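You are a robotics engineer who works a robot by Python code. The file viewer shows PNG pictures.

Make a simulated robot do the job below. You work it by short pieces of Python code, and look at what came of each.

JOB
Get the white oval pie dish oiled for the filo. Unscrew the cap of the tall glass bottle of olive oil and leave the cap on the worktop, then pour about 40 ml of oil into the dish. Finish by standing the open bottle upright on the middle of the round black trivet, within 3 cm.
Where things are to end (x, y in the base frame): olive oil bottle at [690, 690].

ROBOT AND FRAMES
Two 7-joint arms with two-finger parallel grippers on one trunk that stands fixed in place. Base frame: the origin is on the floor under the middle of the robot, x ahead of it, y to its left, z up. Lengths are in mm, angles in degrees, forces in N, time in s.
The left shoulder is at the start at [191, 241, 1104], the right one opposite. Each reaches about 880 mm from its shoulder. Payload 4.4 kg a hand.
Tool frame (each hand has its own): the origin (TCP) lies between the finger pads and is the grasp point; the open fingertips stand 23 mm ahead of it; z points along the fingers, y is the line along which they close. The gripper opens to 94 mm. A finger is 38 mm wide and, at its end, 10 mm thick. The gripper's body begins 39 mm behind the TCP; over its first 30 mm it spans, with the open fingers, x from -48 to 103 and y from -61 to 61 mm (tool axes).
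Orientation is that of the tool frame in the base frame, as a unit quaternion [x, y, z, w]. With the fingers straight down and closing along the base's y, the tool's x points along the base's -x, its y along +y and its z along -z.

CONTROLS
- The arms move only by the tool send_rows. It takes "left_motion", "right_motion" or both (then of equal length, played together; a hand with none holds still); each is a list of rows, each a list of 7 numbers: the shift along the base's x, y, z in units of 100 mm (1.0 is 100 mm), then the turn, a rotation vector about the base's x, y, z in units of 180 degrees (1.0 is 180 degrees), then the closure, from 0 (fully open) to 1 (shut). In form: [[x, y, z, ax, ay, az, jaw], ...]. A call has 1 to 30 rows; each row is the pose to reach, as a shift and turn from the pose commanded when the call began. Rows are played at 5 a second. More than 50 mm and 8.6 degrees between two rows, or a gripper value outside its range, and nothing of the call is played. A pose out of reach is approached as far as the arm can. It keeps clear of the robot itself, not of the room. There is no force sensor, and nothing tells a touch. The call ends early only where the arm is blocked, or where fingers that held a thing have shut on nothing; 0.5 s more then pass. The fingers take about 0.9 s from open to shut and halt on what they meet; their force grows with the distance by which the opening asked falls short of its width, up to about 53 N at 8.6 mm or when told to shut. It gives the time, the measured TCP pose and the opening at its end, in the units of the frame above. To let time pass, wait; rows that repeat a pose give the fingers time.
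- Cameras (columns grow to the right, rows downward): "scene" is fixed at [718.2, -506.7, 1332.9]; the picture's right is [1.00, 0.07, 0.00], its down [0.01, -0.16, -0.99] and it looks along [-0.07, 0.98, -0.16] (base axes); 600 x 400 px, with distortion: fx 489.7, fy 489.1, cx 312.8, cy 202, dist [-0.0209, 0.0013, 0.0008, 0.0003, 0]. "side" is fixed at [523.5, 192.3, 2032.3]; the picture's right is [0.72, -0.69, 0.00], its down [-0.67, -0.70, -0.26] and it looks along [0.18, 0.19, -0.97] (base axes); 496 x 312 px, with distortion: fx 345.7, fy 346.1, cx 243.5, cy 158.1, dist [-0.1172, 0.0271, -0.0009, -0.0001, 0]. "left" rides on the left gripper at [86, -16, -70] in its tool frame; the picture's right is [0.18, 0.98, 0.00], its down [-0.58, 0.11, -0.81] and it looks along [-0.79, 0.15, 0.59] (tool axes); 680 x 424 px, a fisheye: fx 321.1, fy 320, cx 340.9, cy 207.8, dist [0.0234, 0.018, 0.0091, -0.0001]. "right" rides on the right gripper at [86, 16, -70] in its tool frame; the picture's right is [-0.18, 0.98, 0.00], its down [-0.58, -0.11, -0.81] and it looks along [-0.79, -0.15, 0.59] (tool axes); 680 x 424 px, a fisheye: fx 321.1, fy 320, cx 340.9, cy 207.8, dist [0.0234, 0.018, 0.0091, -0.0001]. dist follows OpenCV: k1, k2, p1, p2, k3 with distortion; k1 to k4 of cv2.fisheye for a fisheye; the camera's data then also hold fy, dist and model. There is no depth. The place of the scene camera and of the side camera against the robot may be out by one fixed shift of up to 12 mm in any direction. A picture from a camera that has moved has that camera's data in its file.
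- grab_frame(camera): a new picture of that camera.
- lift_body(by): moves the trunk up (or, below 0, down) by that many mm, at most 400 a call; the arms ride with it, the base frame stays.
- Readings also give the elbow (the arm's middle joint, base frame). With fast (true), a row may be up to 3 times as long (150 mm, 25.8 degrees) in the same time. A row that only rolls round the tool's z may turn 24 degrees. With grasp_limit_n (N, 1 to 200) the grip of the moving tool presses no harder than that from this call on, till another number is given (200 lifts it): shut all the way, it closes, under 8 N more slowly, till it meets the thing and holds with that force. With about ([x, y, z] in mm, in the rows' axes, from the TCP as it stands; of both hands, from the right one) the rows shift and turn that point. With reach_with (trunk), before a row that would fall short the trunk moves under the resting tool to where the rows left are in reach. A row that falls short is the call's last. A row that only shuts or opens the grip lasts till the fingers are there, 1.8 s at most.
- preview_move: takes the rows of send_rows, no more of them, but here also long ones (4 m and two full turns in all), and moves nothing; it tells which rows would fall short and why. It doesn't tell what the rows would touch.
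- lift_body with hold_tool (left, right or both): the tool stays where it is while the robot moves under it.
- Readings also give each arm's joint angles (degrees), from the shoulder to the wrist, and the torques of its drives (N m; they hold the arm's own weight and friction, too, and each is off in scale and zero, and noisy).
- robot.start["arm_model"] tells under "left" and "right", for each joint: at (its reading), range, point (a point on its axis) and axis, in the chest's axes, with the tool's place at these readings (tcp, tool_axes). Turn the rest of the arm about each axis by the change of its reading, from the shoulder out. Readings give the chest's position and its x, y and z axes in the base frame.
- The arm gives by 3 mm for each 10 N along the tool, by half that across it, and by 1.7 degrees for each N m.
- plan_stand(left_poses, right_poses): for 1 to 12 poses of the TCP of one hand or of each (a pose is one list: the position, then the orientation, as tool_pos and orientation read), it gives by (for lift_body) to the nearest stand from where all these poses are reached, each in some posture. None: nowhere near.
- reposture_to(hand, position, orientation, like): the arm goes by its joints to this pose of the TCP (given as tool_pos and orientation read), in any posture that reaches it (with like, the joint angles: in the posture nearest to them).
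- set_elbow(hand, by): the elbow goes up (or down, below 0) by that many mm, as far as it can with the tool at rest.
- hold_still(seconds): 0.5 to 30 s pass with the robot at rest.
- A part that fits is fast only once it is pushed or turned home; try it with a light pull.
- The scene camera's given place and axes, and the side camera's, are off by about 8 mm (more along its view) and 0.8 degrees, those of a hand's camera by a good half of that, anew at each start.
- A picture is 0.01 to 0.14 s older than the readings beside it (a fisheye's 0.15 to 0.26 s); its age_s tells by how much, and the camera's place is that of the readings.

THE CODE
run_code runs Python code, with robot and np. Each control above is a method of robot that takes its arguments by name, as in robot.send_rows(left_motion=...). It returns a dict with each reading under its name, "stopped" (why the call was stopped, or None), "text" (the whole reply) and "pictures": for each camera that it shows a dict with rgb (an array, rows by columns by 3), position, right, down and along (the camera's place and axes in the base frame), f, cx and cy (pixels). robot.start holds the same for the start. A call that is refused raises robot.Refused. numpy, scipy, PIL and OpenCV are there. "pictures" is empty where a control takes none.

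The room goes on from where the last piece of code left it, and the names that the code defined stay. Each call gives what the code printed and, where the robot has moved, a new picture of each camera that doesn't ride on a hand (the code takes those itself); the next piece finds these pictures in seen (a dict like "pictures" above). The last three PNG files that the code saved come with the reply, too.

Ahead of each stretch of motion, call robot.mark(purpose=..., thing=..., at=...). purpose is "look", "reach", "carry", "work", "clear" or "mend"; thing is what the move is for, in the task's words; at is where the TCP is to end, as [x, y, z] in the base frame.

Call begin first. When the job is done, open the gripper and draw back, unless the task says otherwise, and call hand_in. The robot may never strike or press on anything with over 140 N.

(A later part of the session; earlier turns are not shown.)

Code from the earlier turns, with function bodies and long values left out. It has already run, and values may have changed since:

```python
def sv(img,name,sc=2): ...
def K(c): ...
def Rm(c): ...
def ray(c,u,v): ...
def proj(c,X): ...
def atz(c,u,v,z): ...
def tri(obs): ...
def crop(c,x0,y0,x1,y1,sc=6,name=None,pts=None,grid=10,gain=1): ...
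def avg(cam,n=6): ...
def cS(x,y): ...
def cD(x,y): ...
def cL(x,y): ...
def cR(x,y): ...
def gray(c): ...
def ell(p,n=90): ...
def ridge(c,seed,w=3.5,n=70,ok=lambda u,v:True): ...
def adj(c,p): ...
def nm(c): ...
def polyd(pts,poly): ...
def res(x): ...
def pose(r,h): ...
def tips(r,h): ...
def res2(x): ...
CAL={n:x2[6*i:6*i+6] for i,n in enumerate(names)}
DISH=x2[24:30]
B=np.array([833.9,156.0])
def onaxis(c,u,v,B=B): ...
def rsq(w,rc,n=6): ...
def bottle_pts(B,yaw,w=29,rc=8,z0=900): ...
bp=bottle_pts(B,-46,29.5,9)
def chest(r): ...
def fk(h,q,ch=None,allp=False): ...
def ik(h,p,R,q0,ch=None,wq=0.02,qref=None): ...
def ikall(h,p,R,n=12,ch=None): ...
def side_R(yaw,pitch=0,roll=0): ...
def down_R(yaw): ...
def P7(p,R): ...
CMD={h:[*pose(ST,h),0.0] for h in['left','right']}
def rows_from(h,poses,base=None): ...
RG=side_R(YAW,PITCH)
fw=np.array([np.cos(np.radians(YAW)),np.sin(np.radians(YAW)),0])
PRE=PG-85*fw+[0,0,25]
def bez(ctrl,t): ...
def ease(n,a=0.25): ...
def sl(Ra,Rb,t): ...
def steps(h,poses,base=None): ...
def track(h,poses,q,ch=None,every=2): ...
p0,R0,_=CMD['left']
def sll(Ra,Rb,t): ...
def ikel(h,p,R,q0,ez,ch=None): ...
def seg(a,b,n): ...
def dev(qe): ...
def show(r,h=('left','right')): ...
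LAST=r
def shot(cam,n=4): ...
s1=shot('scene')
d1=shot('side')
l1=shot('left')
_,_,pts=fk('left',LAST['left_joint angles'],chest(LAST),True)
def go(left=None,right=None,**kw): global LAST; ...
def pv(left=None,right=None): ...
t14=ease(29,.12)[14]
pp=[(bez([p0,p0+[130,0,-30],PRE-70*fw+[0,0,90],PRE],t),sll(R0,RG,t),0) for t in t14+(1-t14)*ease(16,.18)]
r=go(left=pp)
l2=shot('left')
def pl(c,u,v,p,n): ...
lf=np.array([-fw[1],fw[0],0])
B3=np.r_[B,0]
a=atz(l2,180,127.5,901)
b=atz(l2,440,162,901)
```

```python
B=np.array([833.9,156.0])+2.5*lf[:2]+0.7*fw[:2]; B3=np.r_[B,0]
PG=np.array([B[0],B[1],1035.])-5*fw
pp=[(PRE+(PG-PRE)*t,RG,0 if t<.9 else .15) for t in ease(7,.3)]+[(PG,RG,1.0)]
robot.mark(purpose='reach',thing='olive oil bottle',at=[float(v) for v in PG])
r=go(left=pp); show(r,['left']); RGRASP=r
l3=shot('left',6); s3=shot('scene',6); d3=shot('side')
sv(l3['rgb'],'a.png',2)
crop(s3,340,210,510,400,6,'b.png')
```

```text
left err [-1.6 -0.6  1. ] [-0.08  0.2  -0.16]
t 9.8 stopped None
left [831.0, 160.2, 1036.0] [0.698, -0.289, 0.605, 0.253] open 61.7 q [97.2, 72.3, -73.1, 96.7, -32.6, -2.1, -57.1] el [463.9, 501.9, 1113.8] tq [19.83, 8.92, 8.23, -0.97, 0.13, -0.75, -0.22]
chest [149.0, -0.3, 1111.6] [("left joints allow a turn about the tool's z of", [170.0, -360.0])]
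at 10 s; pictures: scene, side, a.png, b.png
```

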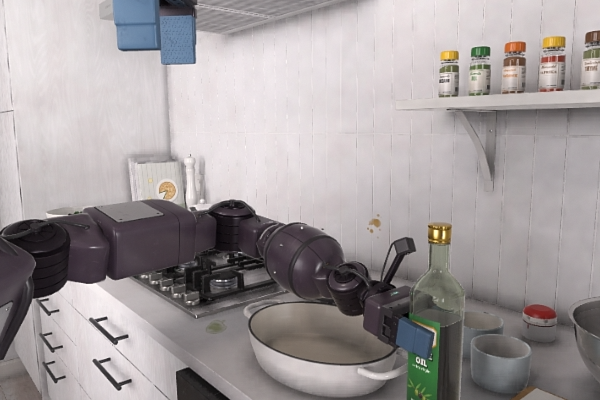

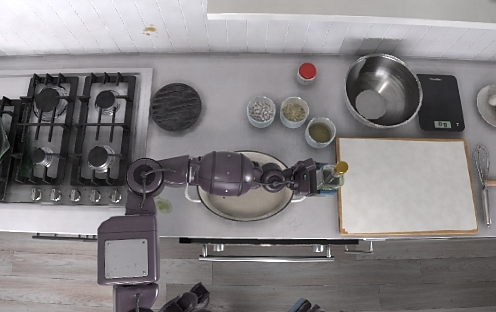

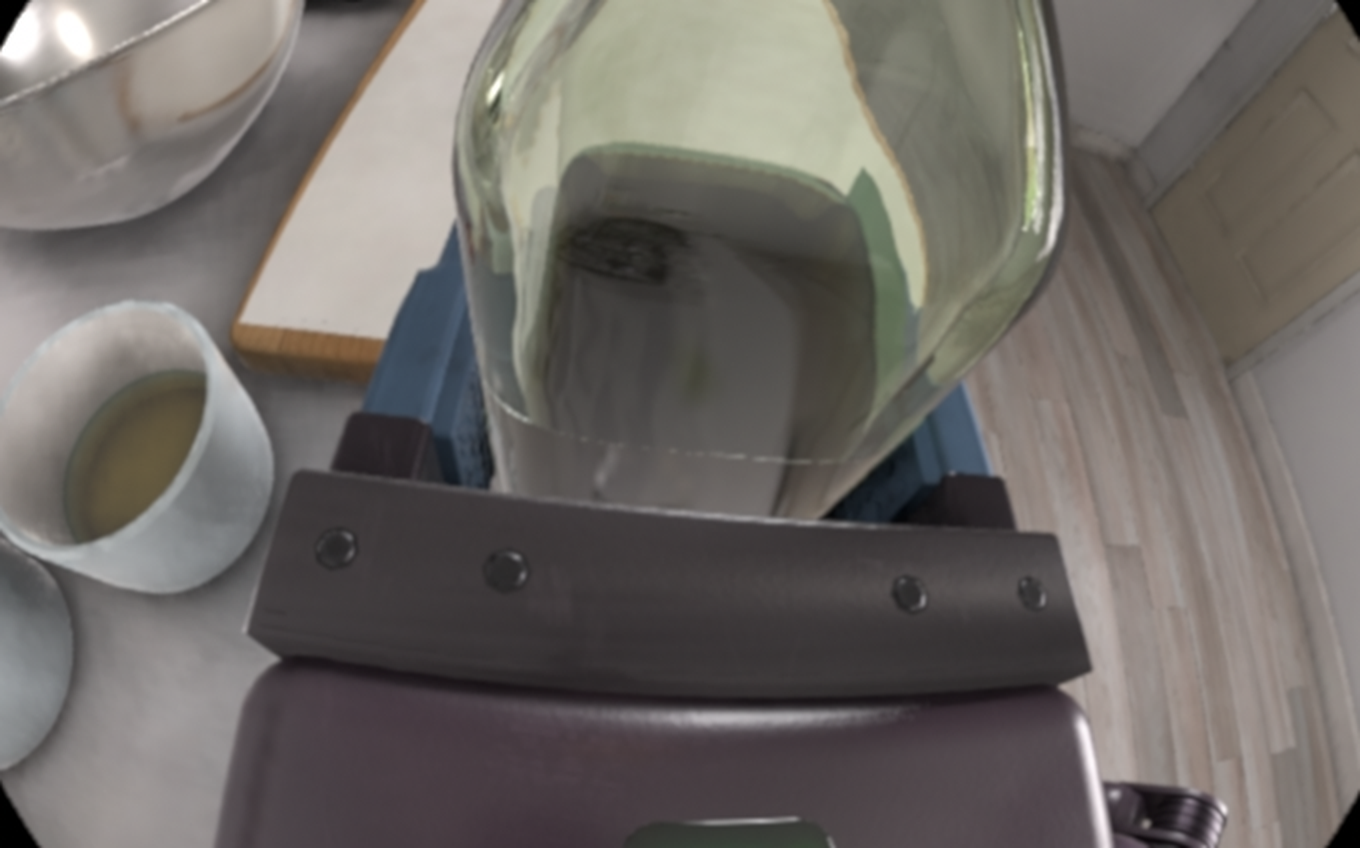

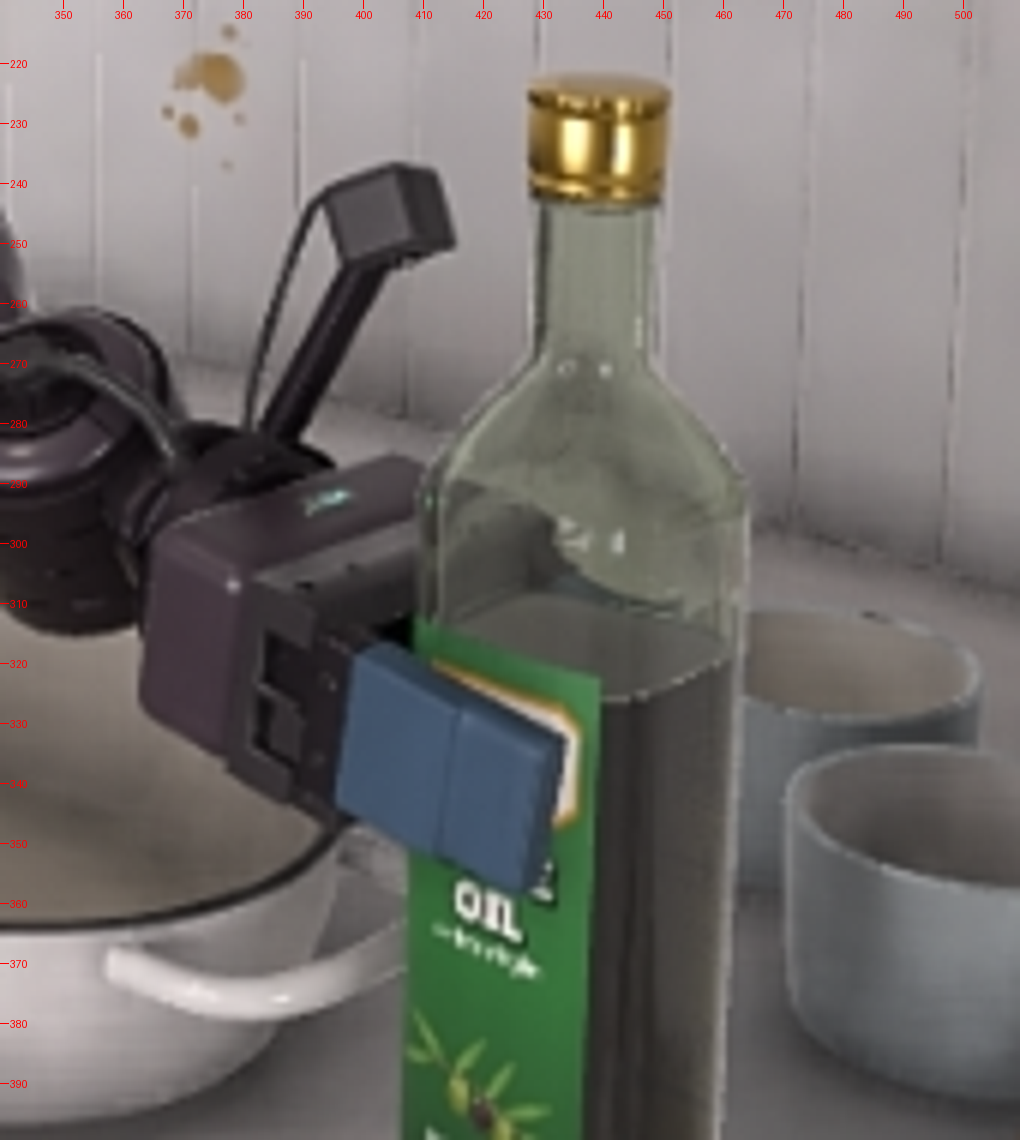

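```python
# bottle frame in the left tool frame
BASE_T=RG.inv().apply(np.array([B[0],B[1],900.5])-PG); AX_T=RG.inv().apply([0,0,1.])
def bpt(p,R,h): return p+R.apply(BASE_T+AX_T*h)
RU=side_R(-50,8); BU=np.array([700,100,932.]); PU=BU-RU.apply(BASE_T)
n=30
tl=np.r_[ease(16,.3),np.ones(n-16)]
ppl=[(bez([PG,PG+[0,0,45],PG-125*lf+[0,0,35],PU],t),sl(RG,RU,(t-.25)/.75),1.0) for t in tl]
CAPTOP=bpt(PU,RU,290); print(CAPTOP)
pr0=CMD['right'][0].copy(); HOV=CAPTOP+[0,0,42]
ppr=[(bez([pr0,pr0+[110,60,-20],HOV+[0,0,70],HOV],t),down_R(-8.5*(i+1)),0.38*min(1,(i+1)/8)) for i,t in enumerate(ease(n,.25))]
print(steps('left',ppl),steps('right',ppr))
dc=DISH[:2]; uu=np.array([np.cos(DISH[5]),np.sin(DISH[5])]); vv=np.array([-uu[1],uu[0]])
def uv(P): P=np.array(P); return np.array([(P[:2]-dc)@uu,(P[:2]-dc)@vv,P[2]])
print(np.array([uv(bpt(p,R,0)) for p,R,_ in ppl[:16]]).round(0))
track('left',ppl[:16],np.array(LAST['left_joint angles']),every=3); track('right',ppr,np.array(LAST['right_joint angles']),every=6)
print(np.array(rows_from('right',ppr))[[19,20,21,22,29]])
print(pv(ppl,ppr))
```

```text
[ 700.  100. 1222.]
(np.float64(16.9), np.float64(0.6)) (np.float64(14.3), np.float64(8.5))
[[ 239.    4.  903.]
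 [ 239.    3.  907.]
 [ 239.    0.  912.]
 [ 238.   -5.  919.]
 [ 237.  -16.  925.]
 [ 236.  -29.  929.]
 [ 234.  -44.  933.]
 [ 231.  -60.  934.]
 [ 226.  -77.  935.]
 [ 220.  -92.  935.]
 [ 213. -107.  935.]
 [ 204. -118.  934.]
 [ 196. -126.  933.]
 [ 188. -130.  933.]
 [ 183. -131.  932.]
 [ 181. -132.  932.]]
0 [ 833.  161. 1037.] [ 98.  72. -74.  97. -33.  -3. -57.] 0.0 el [ 464.  503. 1116.] wr [ 719.  274. 1060.]
3 [ 826.  154. 1053.] [102.  74. -78.  99. -30.  -4. -57.] 0.0 el [ 464.  502. 1137.] wr [ 712.  268. 1076.]
6 [ 796.  130. 1067.] [109.  75. -85. 106. -26.  -9. -57.] 0.0 el [ 462.  501. 1165.] wr [ 685.  245. 1090.]
9 [ 753.  105. 1070.] [114.  76. -90. 114. -23. -15. -59.] 0.0 el [ 458.  501. 1182.] wr [ 645.  223. 1092.]
12 [ 712.   98. 1068.] [115.  79. -92. 121. -22. -19. -61.] 0.0 el [ 446.  511. 1188.] wr [ 607.  220. 1090.]
15 [ 697.  104. 1066.] [114.  81. -92. 124. -23. -19. -61.] 0.0 el [ 436.  520. 1188.] wr [ 594.  227. 1089.]
0 [ 522.    4. 1418.] [164.  48. -78.  78. -44. 114. -94.] 0.0 el [ 435. -290. 1417.] wr [ 522.    4. 1580.]
6 [ 570.   30. 1405.] [168.  42. -91.  69. -42. 109. -53.] 0.0 el [ 427. -254. 1429.] wr [ 570.   30. 1567.]
12 [ 634.   65. 1373.] [ 167.   33. -104.   56.  -39.  105.  -13.] 0.0 el [ 436. -196. 1420.] wr [ 634.   65. 1535.]
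18 [ 678.   88. 1330.] [ 166.   26. -114.   49.  -33.  101.   31.] 0.0 el [ 447. -154. 1402.] wr [ 678.   88. 1492.]
24 [ 698.   99. 1282.] [ 166.   23. -124.   50.  -26.   93.   78.] 0.0 el [ 448. -136. 1395.] wr [ 699.   99. 1444.]
29 [ 700.  100. 1264.] [ 168.   21. -133.   53.  -18.   89.  117.] 0.0 el [ 437. -125. 1401.] wr [ 700.  100. 1426.]
[[ 1.63  0.88 -0.96  0.    0.   -0.94  0.38]
 [ 1.68  0.9  -1.04  0.    0.   -0.99  0.38]
 [ 1.72  0.92 -1.12 -0.   -0.    0.96  0.38]
 [ 1.75  0.94 -1.21 -0.   -0.    0.91  0.38]
 [ 1.8   0.97 -1.54 -0.   -0.    0.58  0.38]]
right hand would fall short: row 22, 23, 24, 25, 26, 27, 28, 29, 30 (row 22: joint 6, 7 at its end (1 is at the shoulder); short by 3.0 mm and 119.0 degrees; another posture of the arm reaches the last pose; with reach_with the robot looks for a place from which the rows are in reach)
at 10 s; pictures: scene, side
```

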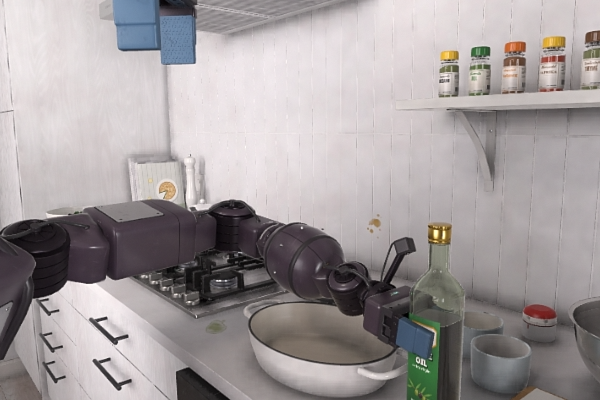

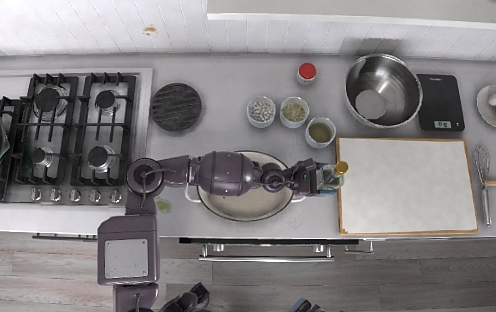

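```python
def rows_from(h,poses,base=None):
    p0_,R0_=(base or CMD[h])[:2]; out=[]; prev=np.zeros(3)
    for p,R,j in poses:
        v=(R*R0_.inv()).as_rotvec(); a=np.linalg.norm(v)
        if a>1e-6:
            v=min([v/a*(a+2*np.pi*k) for k in(-1,0,1)],key=lambda w:np.linalg.norm(w-prev))
        prev=v; out.append([float(x) for x in list((np.array(p)-p0_)/100)+list(v/np.pi)+[j]])
    return out
t_=pv(ppl,ppr); print(t_)
if t_.startswith('every'):
    robot.mark(purpose='reach',thing='cap of the olive oil bottle',at=[float(v) for v in CAPTOP])
    r=go(ppl,ppr); show(r)
    r4=shot('right');s4=shot('scene',6);d4=shot('side');l4=shot('left',6); R4=r
```

```text
every row is in reach
left err [ 1.6 -1.1 -0.3] [ 0.1   0.36 -0.06]
right err [ 3.2 -0.9 -2.6] [-0.07 -0.09  0.21]
t 17.0 stopped None
left [698.4, 102.7, 1066.2] [0.686, -0.319, 0.592, 0.278] open 61.7 q [114.3, 80.7, -92.1, 123.6, -22.8, -18.8, -60.3] el [433.9, 518.5, 1188.6] tq [21.5, 4.83, 11.64, -1.07, -0.57, -1.52, -0.01]
right [703.2, 99.1, 1261.4] [0.794, -0.607, 0.001, 0.0] open 58.1 q [160.6, 25.8, -112.8, 52.8, -37.0, 93.9, 125.7] el [470.7, -156.5, 1376.5] tq [24.31, 8.05, 2.93, -8.18, 0.08, -0.02, 0.39]
chest [150.6, 0.1, 1111.5] [("left joints allow a turn about the tool's z of", [160.0, -360.0]), ("right joints allow a turn about the tool's z of", [50.0, -310.0])]
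at 17 s; pictures: scene, side
```

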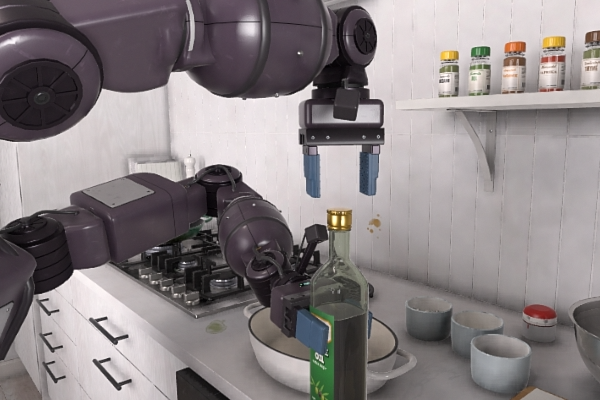

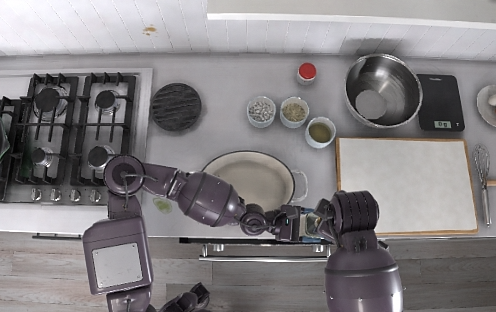

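```python
def circ(c,r_,ax=[0,0,1],n=24):
    ax=np.array(ax,float); a=np.cross(ax,[1,0.1,0]);a/=np.linalg.norm(a);b=np.cross(ax,a);t=np.linspace(0,2*np.pi,n,endpoint=False)
    return np.array(c)+r_*(np.outer(np.cos(t),a)+np.outer(np.sin(t),b))
def tips(r,h,hw=18.3,tz=22.6):
    p,R=pose(r,h); o=r[h+'_opening']/2
    return p+R.apply([[sx*hw,sy*o,tz] for sy in(-1,1) for sx in(1,-1)])
pl_,Rl_=pose(R4,'left'); ct=bpt(pl_,Rl_,290); print(ct)
g=robot.grab_frame(camera='right'); print({k:v for k,v in g.items() if k not in('pictures','text')}); p,R=pose(R4,'right'); print(R.inv().apply(g['pictures']['right']['position']-p))
cp=np.vstack([circ(ct,15.7),circ(ct-[0,0,22],15.7),tips(R4,'right'),tips(R4,'left')])
crop(r4,200,40,520,300,4,'a.png',pts=proj(r4,cp),grid=20)
crop(s4,280,140,400,290,8,'b.png',pts=proj(s4,cp))
crop(s4,280,250,400,400,8,'c.png',pts=proj(s4,cp),gain=1.3)
```

```text
[ 702.6    98.58 1221.67]
{'stopped': None, 'taken': ''}
[ 86.11  16.76 -71.48]
at 17 s; pictures: a.png, b.png, c.png
```

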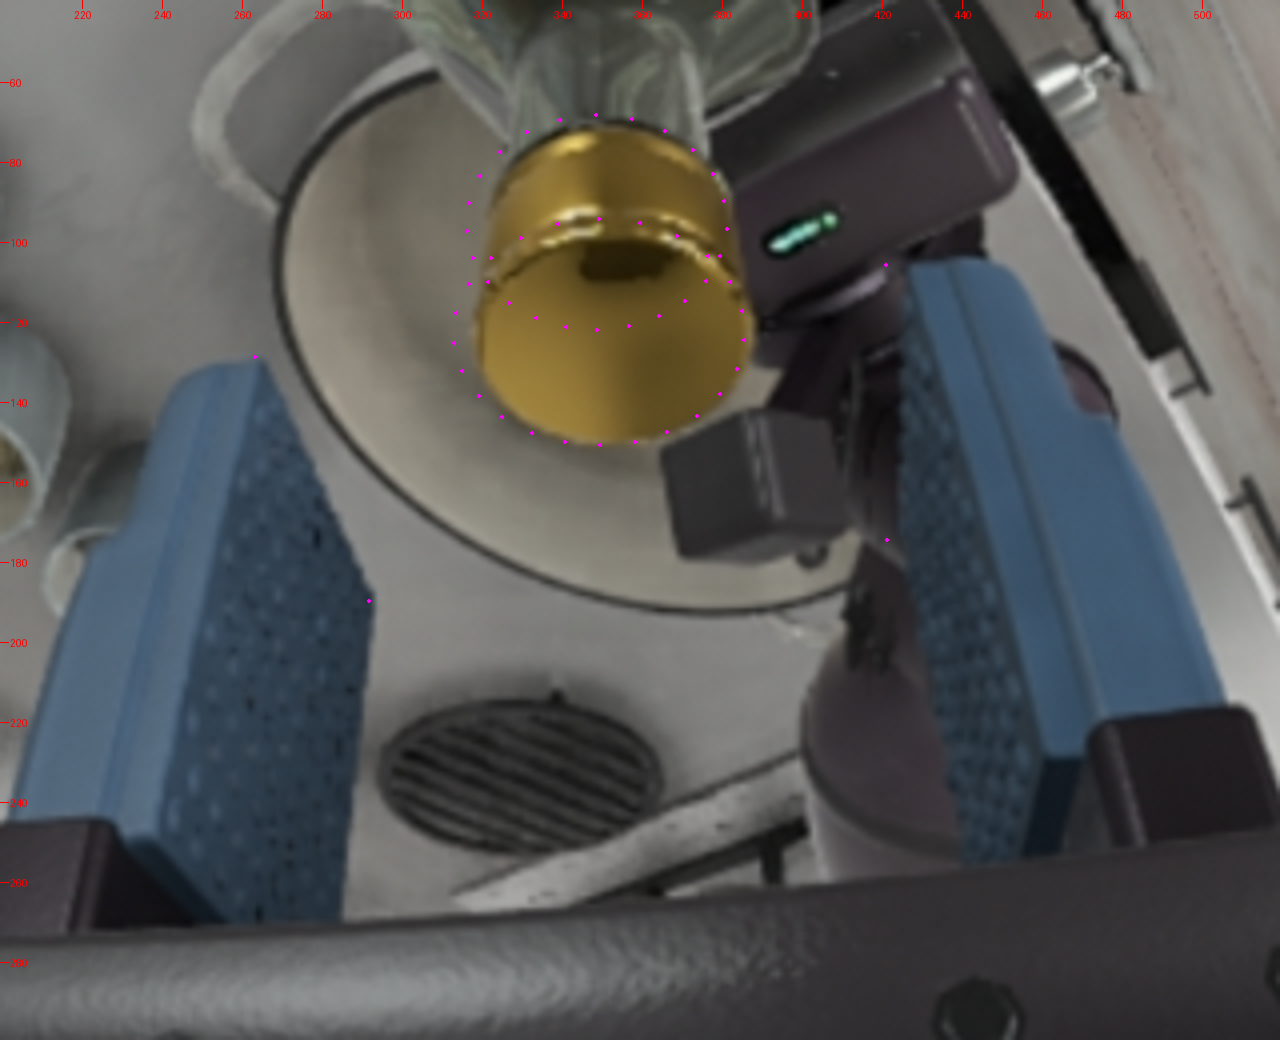

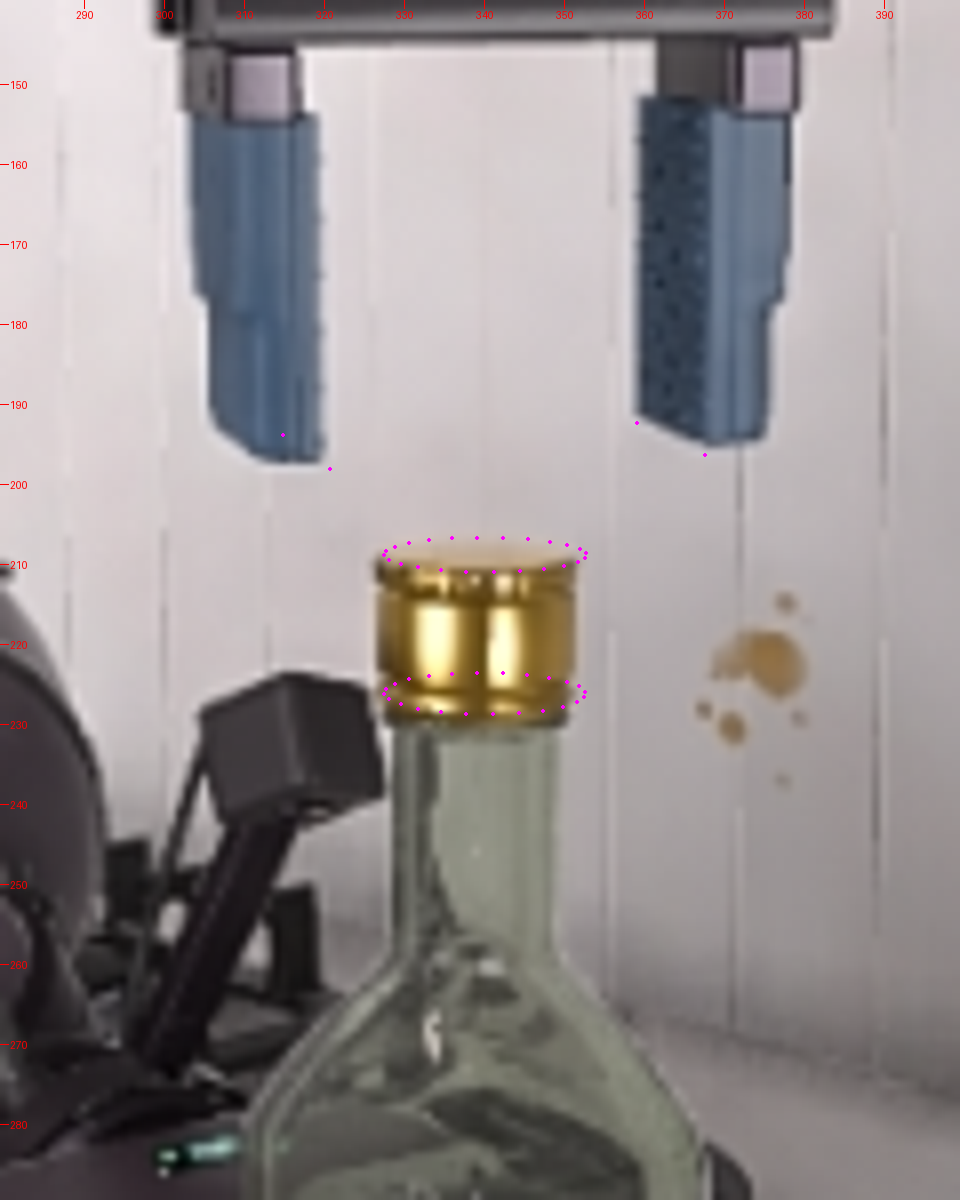

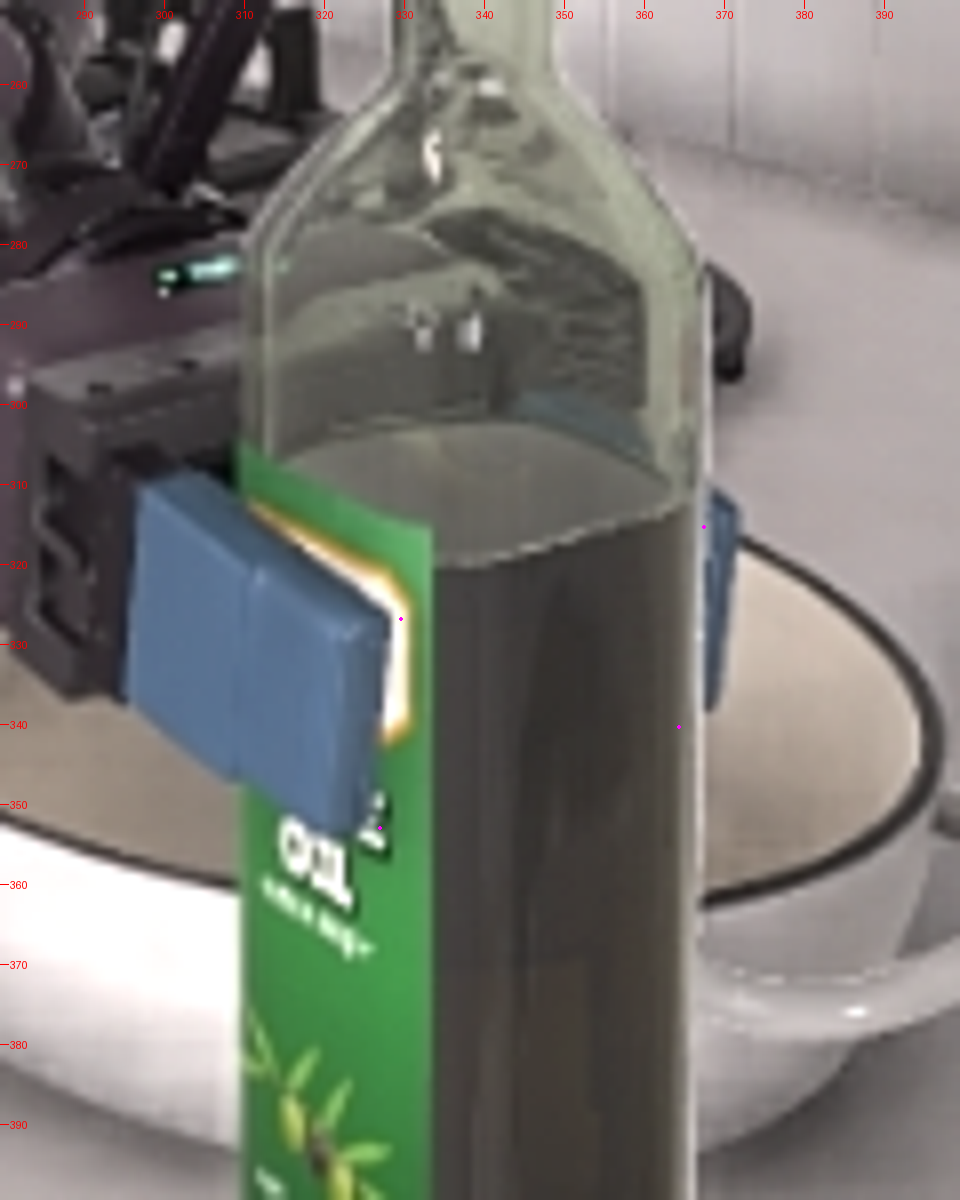

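```python
PC=HOV+[-1.3,0.2,-40]
pp=[(HOV+(PC-HOV)*t,down_R(-255-35*t),0.38+0.1*t) for t in ease(6,.25)]
print(steps('right',pp)); t_=pv(None,pp); print(t_)
robot.mark(purpose='reach',thing='cap of the olive oil bottle',at=[float(v) for v in PC])
r=go(None,pp); show(r); R5=r
r5=shot('right');s5=shot('scene')
cp=np.vstack([circ(ct,15.7),circ(ct-[0,0,22],15.7),tips(R5,'right')])
crop(r5,200,40,520,300,4,'a.png',pts=proj(r5,cp),grid=20)
crop(s5,280,140,400,290,8,'b.png',pts=proj(s5,cp))
def truetcp(h):
    c=robot.grab_frame(camera=h)['pictures'][h]; p,R=pose(LAST,h); return c['position']-R.apply([86,16 if h=='right' else -16,-70])
print(truetcp('right'),truetcp('left'))
```

```text
(np.float64(8.5), np.float64(7.4))
every row is in reach
right err [ 1.7  0.9 -0.1] [-0.16  0.03  0.21]
t 19.3 stopped None
left [698.1, 102.6, 1066.3] [0.686, -0.319, 0.593, 0.277] open 61.7 q [114.3, 80.8, -92.1, 123.7, -22.8, -18.8, -60.3] el [433.9, 518.5, 1188.6] tq [21.56, 5.12, 11.28, -1.0, -0.48, -1.49, -0.03]
right [700.4, 101.1, 1223.9] [-0.575, 0.818, -0.001, -0.001] open 49.1 q [162.0, 25.9, -119.2, 59.4, -32.4, 86.8, 160.4] el [464.5, -156.3, 1378.0] tq [23.97, 8.46, 2.78, -8.49, 0.16, 0.05, 0.33]
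chest [150.5, -0.0, 1111.5] [("right joints allow a turn about the tool's z of", [20.0, -350.0])]
[ 701.04   98.81 1225.17] [ 698.83  104.24 1068.15]
at 19 s; pictures: scene, side, a.png, b.png
```

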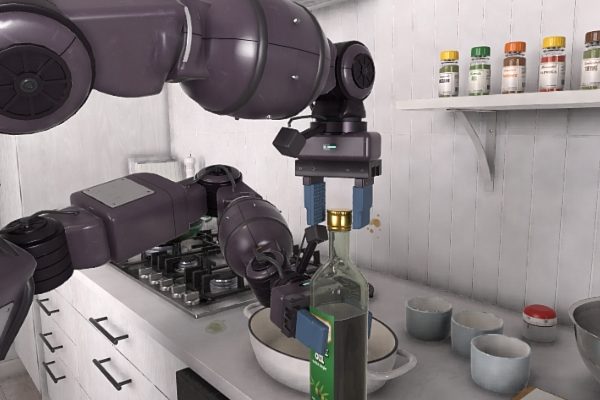

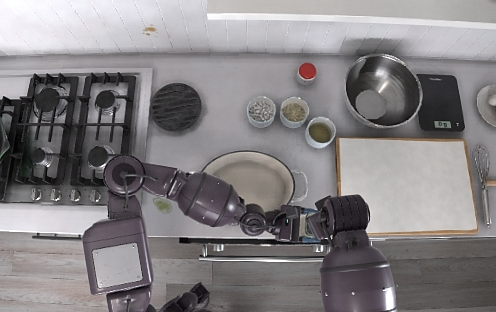

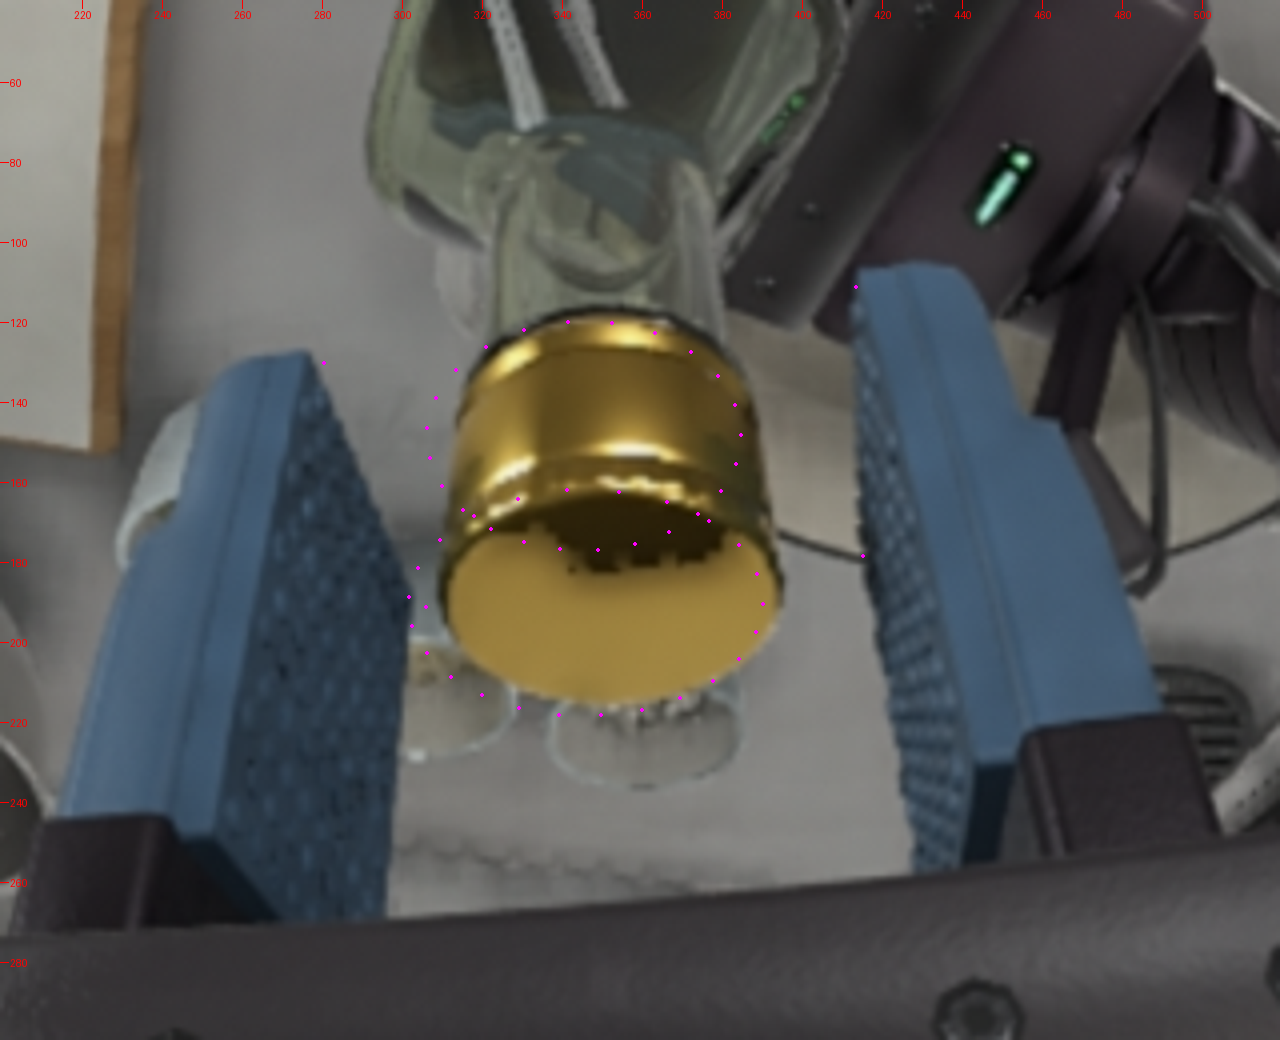

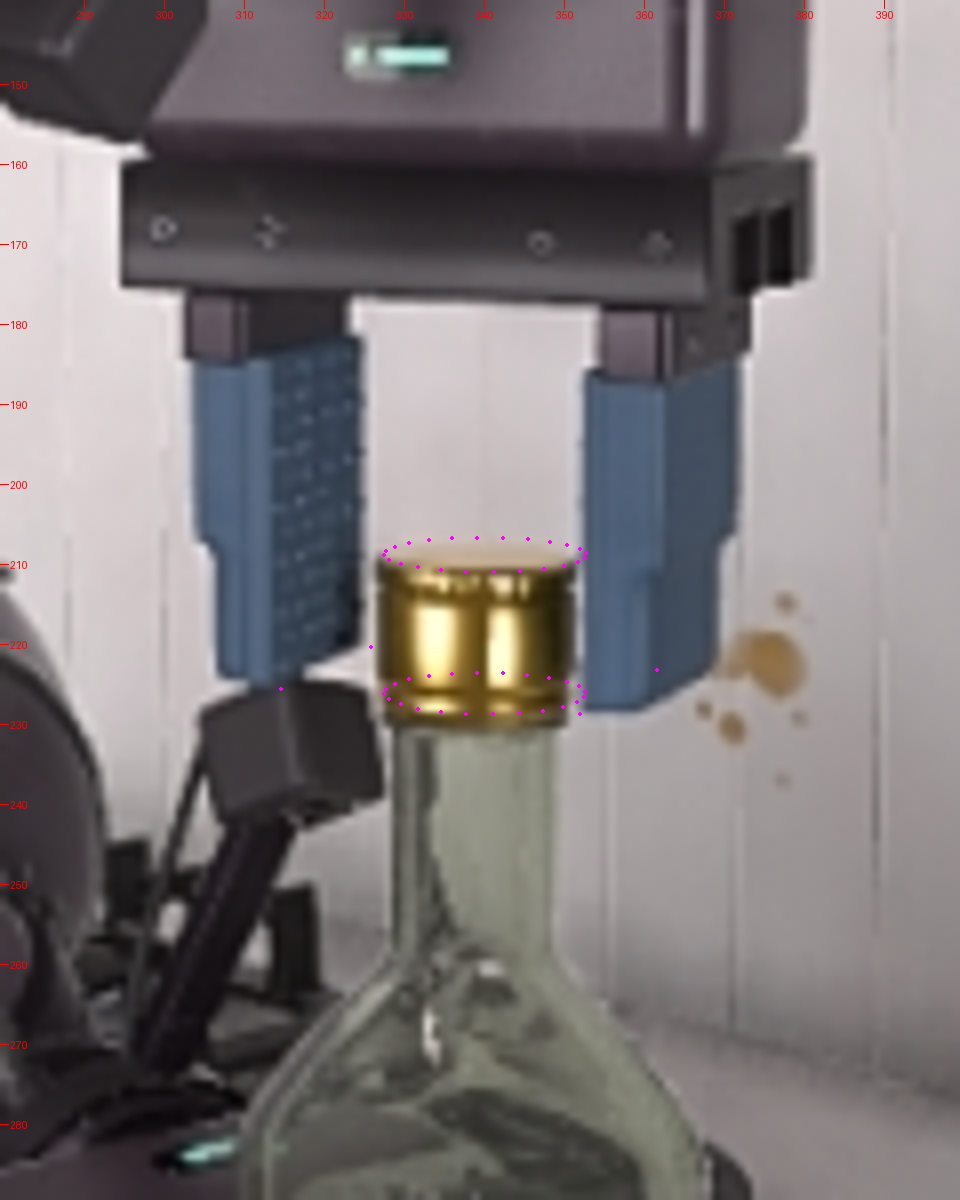

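```python
pp=[(PC,down_R(-290),1.0)]+[(PC,down_R(-290+320*t),1.0) for t in ease(20,.25)]
print(steps('right',pp)); t_=pv(None,pp); print(t_)
if t_.startswith('every'):
    robot.mark(purpose='work',thing='cap of the olive oil bottle',at=[float(v) for v in PC])
    r=go(None,pp); show(r); R6=r
    r6=shot('right');s6=shot('scene');l6=shot('left')
    cp=np.vstack([circ(ct,15.7),circ(ct-[0,0,22],15.7),tips(R6,'right')])
    crop(r6,200,40,520,300,4,'a.png',pts=proj(r6,cp),grid=20)
    crop(s6,280,170,400,350,7,'b.png',pts=proj(s6,cp))
    sv(np.vstack([l4['rgb'],l6['rgb']]),'c.png',1.4)
```

```text
(np.float64(0.0), np.float64(20.3))
every row is in reach
right err [ 0.4 -2.   3.1] [0.08 0.14 0.13]
t 24.3 stopped None
left [698.9, 104.0, 1065.7] [0.685, -0.319, 0.594, 0.275] open 61.7 q [114.7, 80.7, -92.5, 123.8, -22.7, -19.0, -60.8] el [433.9, 518.5, 1188.6] tq [23.29, 6.43, 13.34, -1.33, -0.51, -2.36, 0.25]
right [699.1, 98.2, 1227.1] [-0.26, 0.966, 0.001, -0.001] open 31.1 q [140.9, 28.9, -73.6, 60.0, -70.6, 105.7, -144.4] el [535.3, -186.9, 1283.8] tq [23.73, 6.78, 5.13, -2.89, 0.15, 0.13, 0.39]
chest [151.0, 0.1, 1111.1] [("right joints allow a turn about the tool's z of", [340.0, -30.0])]
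at 24 s; pictures: scene, side, a.png, b.png, c.png
```

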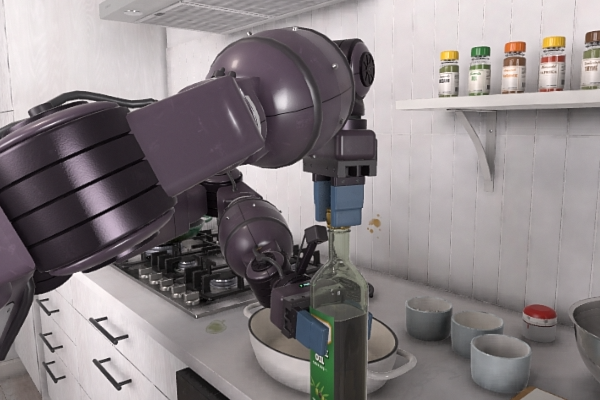

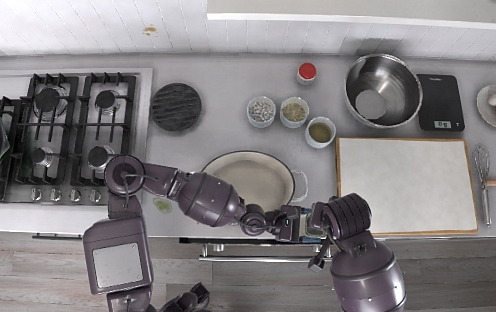

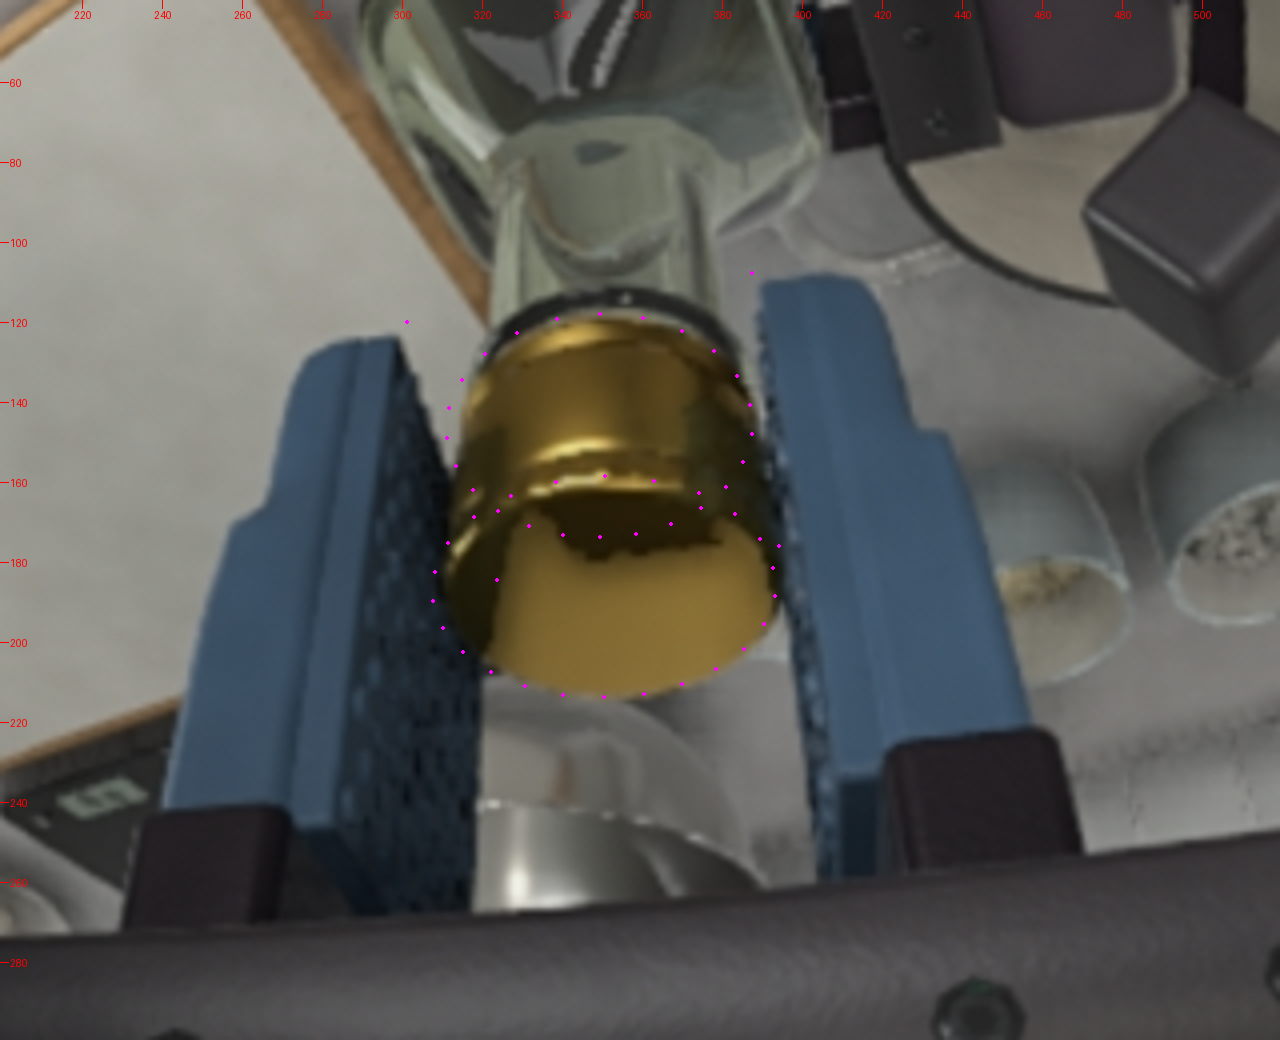

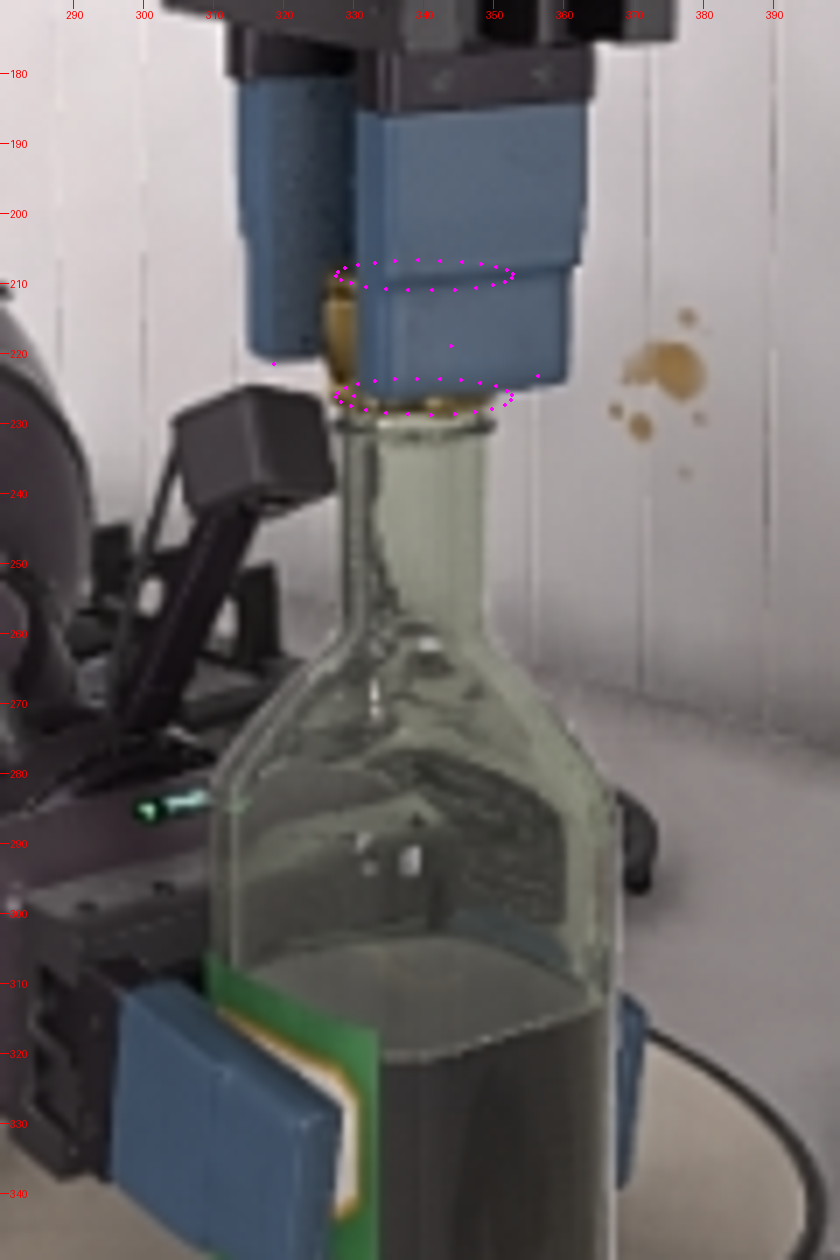

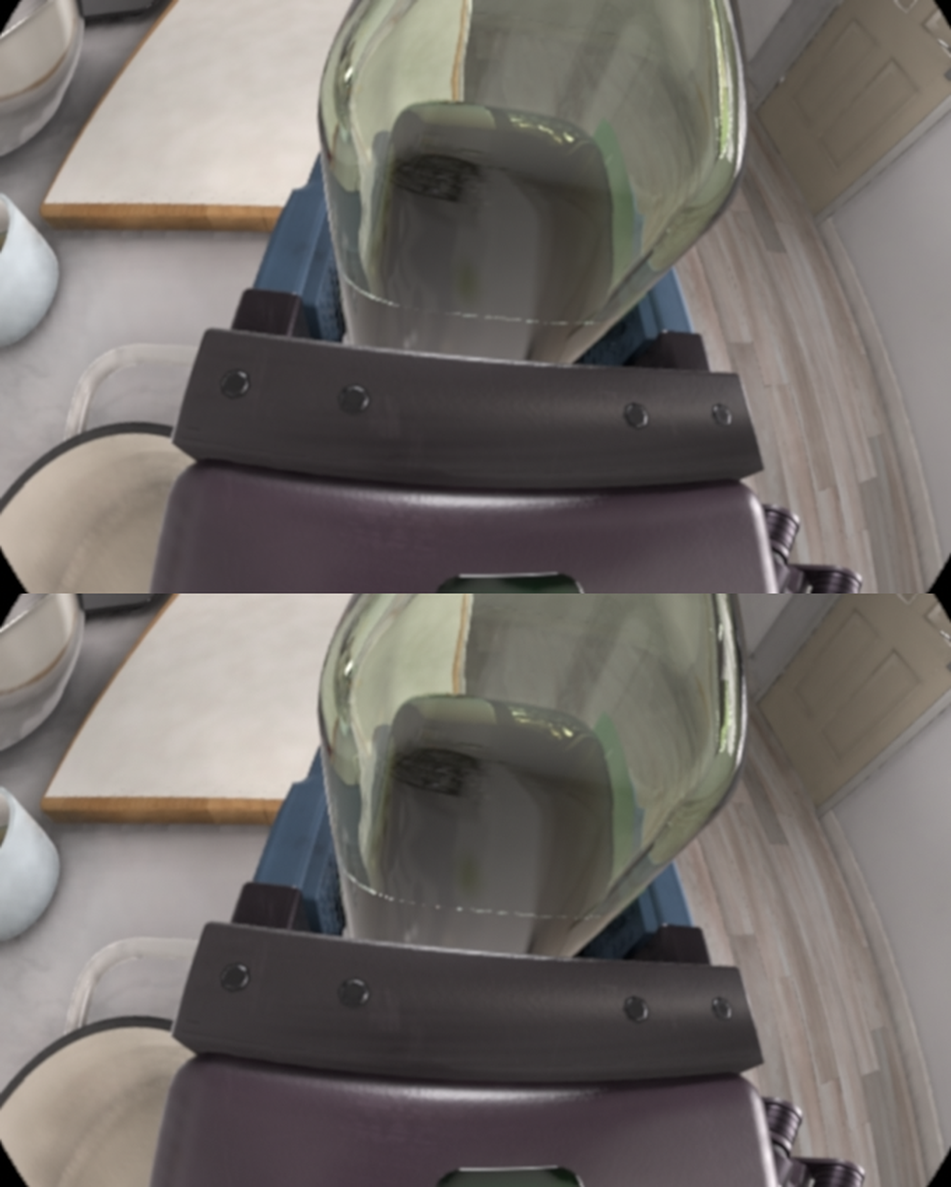

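```python
pp=[(PC+[0,0,dz],down_R(30+a),1.0) for dz,a in[(2,7),(4,14),(6.5,20),(8.5,20)]]
t_=pv(None,pp); print(t_)
if t_.startswith('every'):
    robot.mark(purpose='work',thing='cap of the olive oil bottle',at=[float(v) for v in pp[-1][0]])
    r=go(None,pp); show(r); R7=r
    r7=shot('right');s7=shot('scene')
    crop(r7,200,40,520,300,3,'a.png',grid=20)
    crop(s7,280,170,400,350,7,'b.png')
```

```text
every row is in reach
right err [ 2.1 -1.6 -0.8] [-0.05  0.1   0.31]
t 25.4 stopped None
left [697.1, 104.8, 1066.3] [0.686, -0.318, 0.593, 0.277] open 61.7 q [114.5, 80.8, -92.1, 123.8, -22.7, -18.9, -60.4] el [433.9, 518.5, 1188.6] tq [21.4, 5.53, 11.8, -1.03, -0.63, -1.34, 0.0]
right [700.8, 98.6, 1231.7] [-0.425, 0.905, 0.0, -0.001] open 31.1 q [140.6, 28.1, -71.7, 58.7, -72.2, 107.4, -164.7] el [536.4, -184.6, 1282.6] tq [27.0, 7.04, 6.26, -3.69, 0.17, -0.01, 0.41]
chest [150.9, 0.3, 1111.1] [("right joints allow a turn about the tool's z of", [360.0, -10.0])]
at 25 s; pictures: scene, side, a.png, b.png
```

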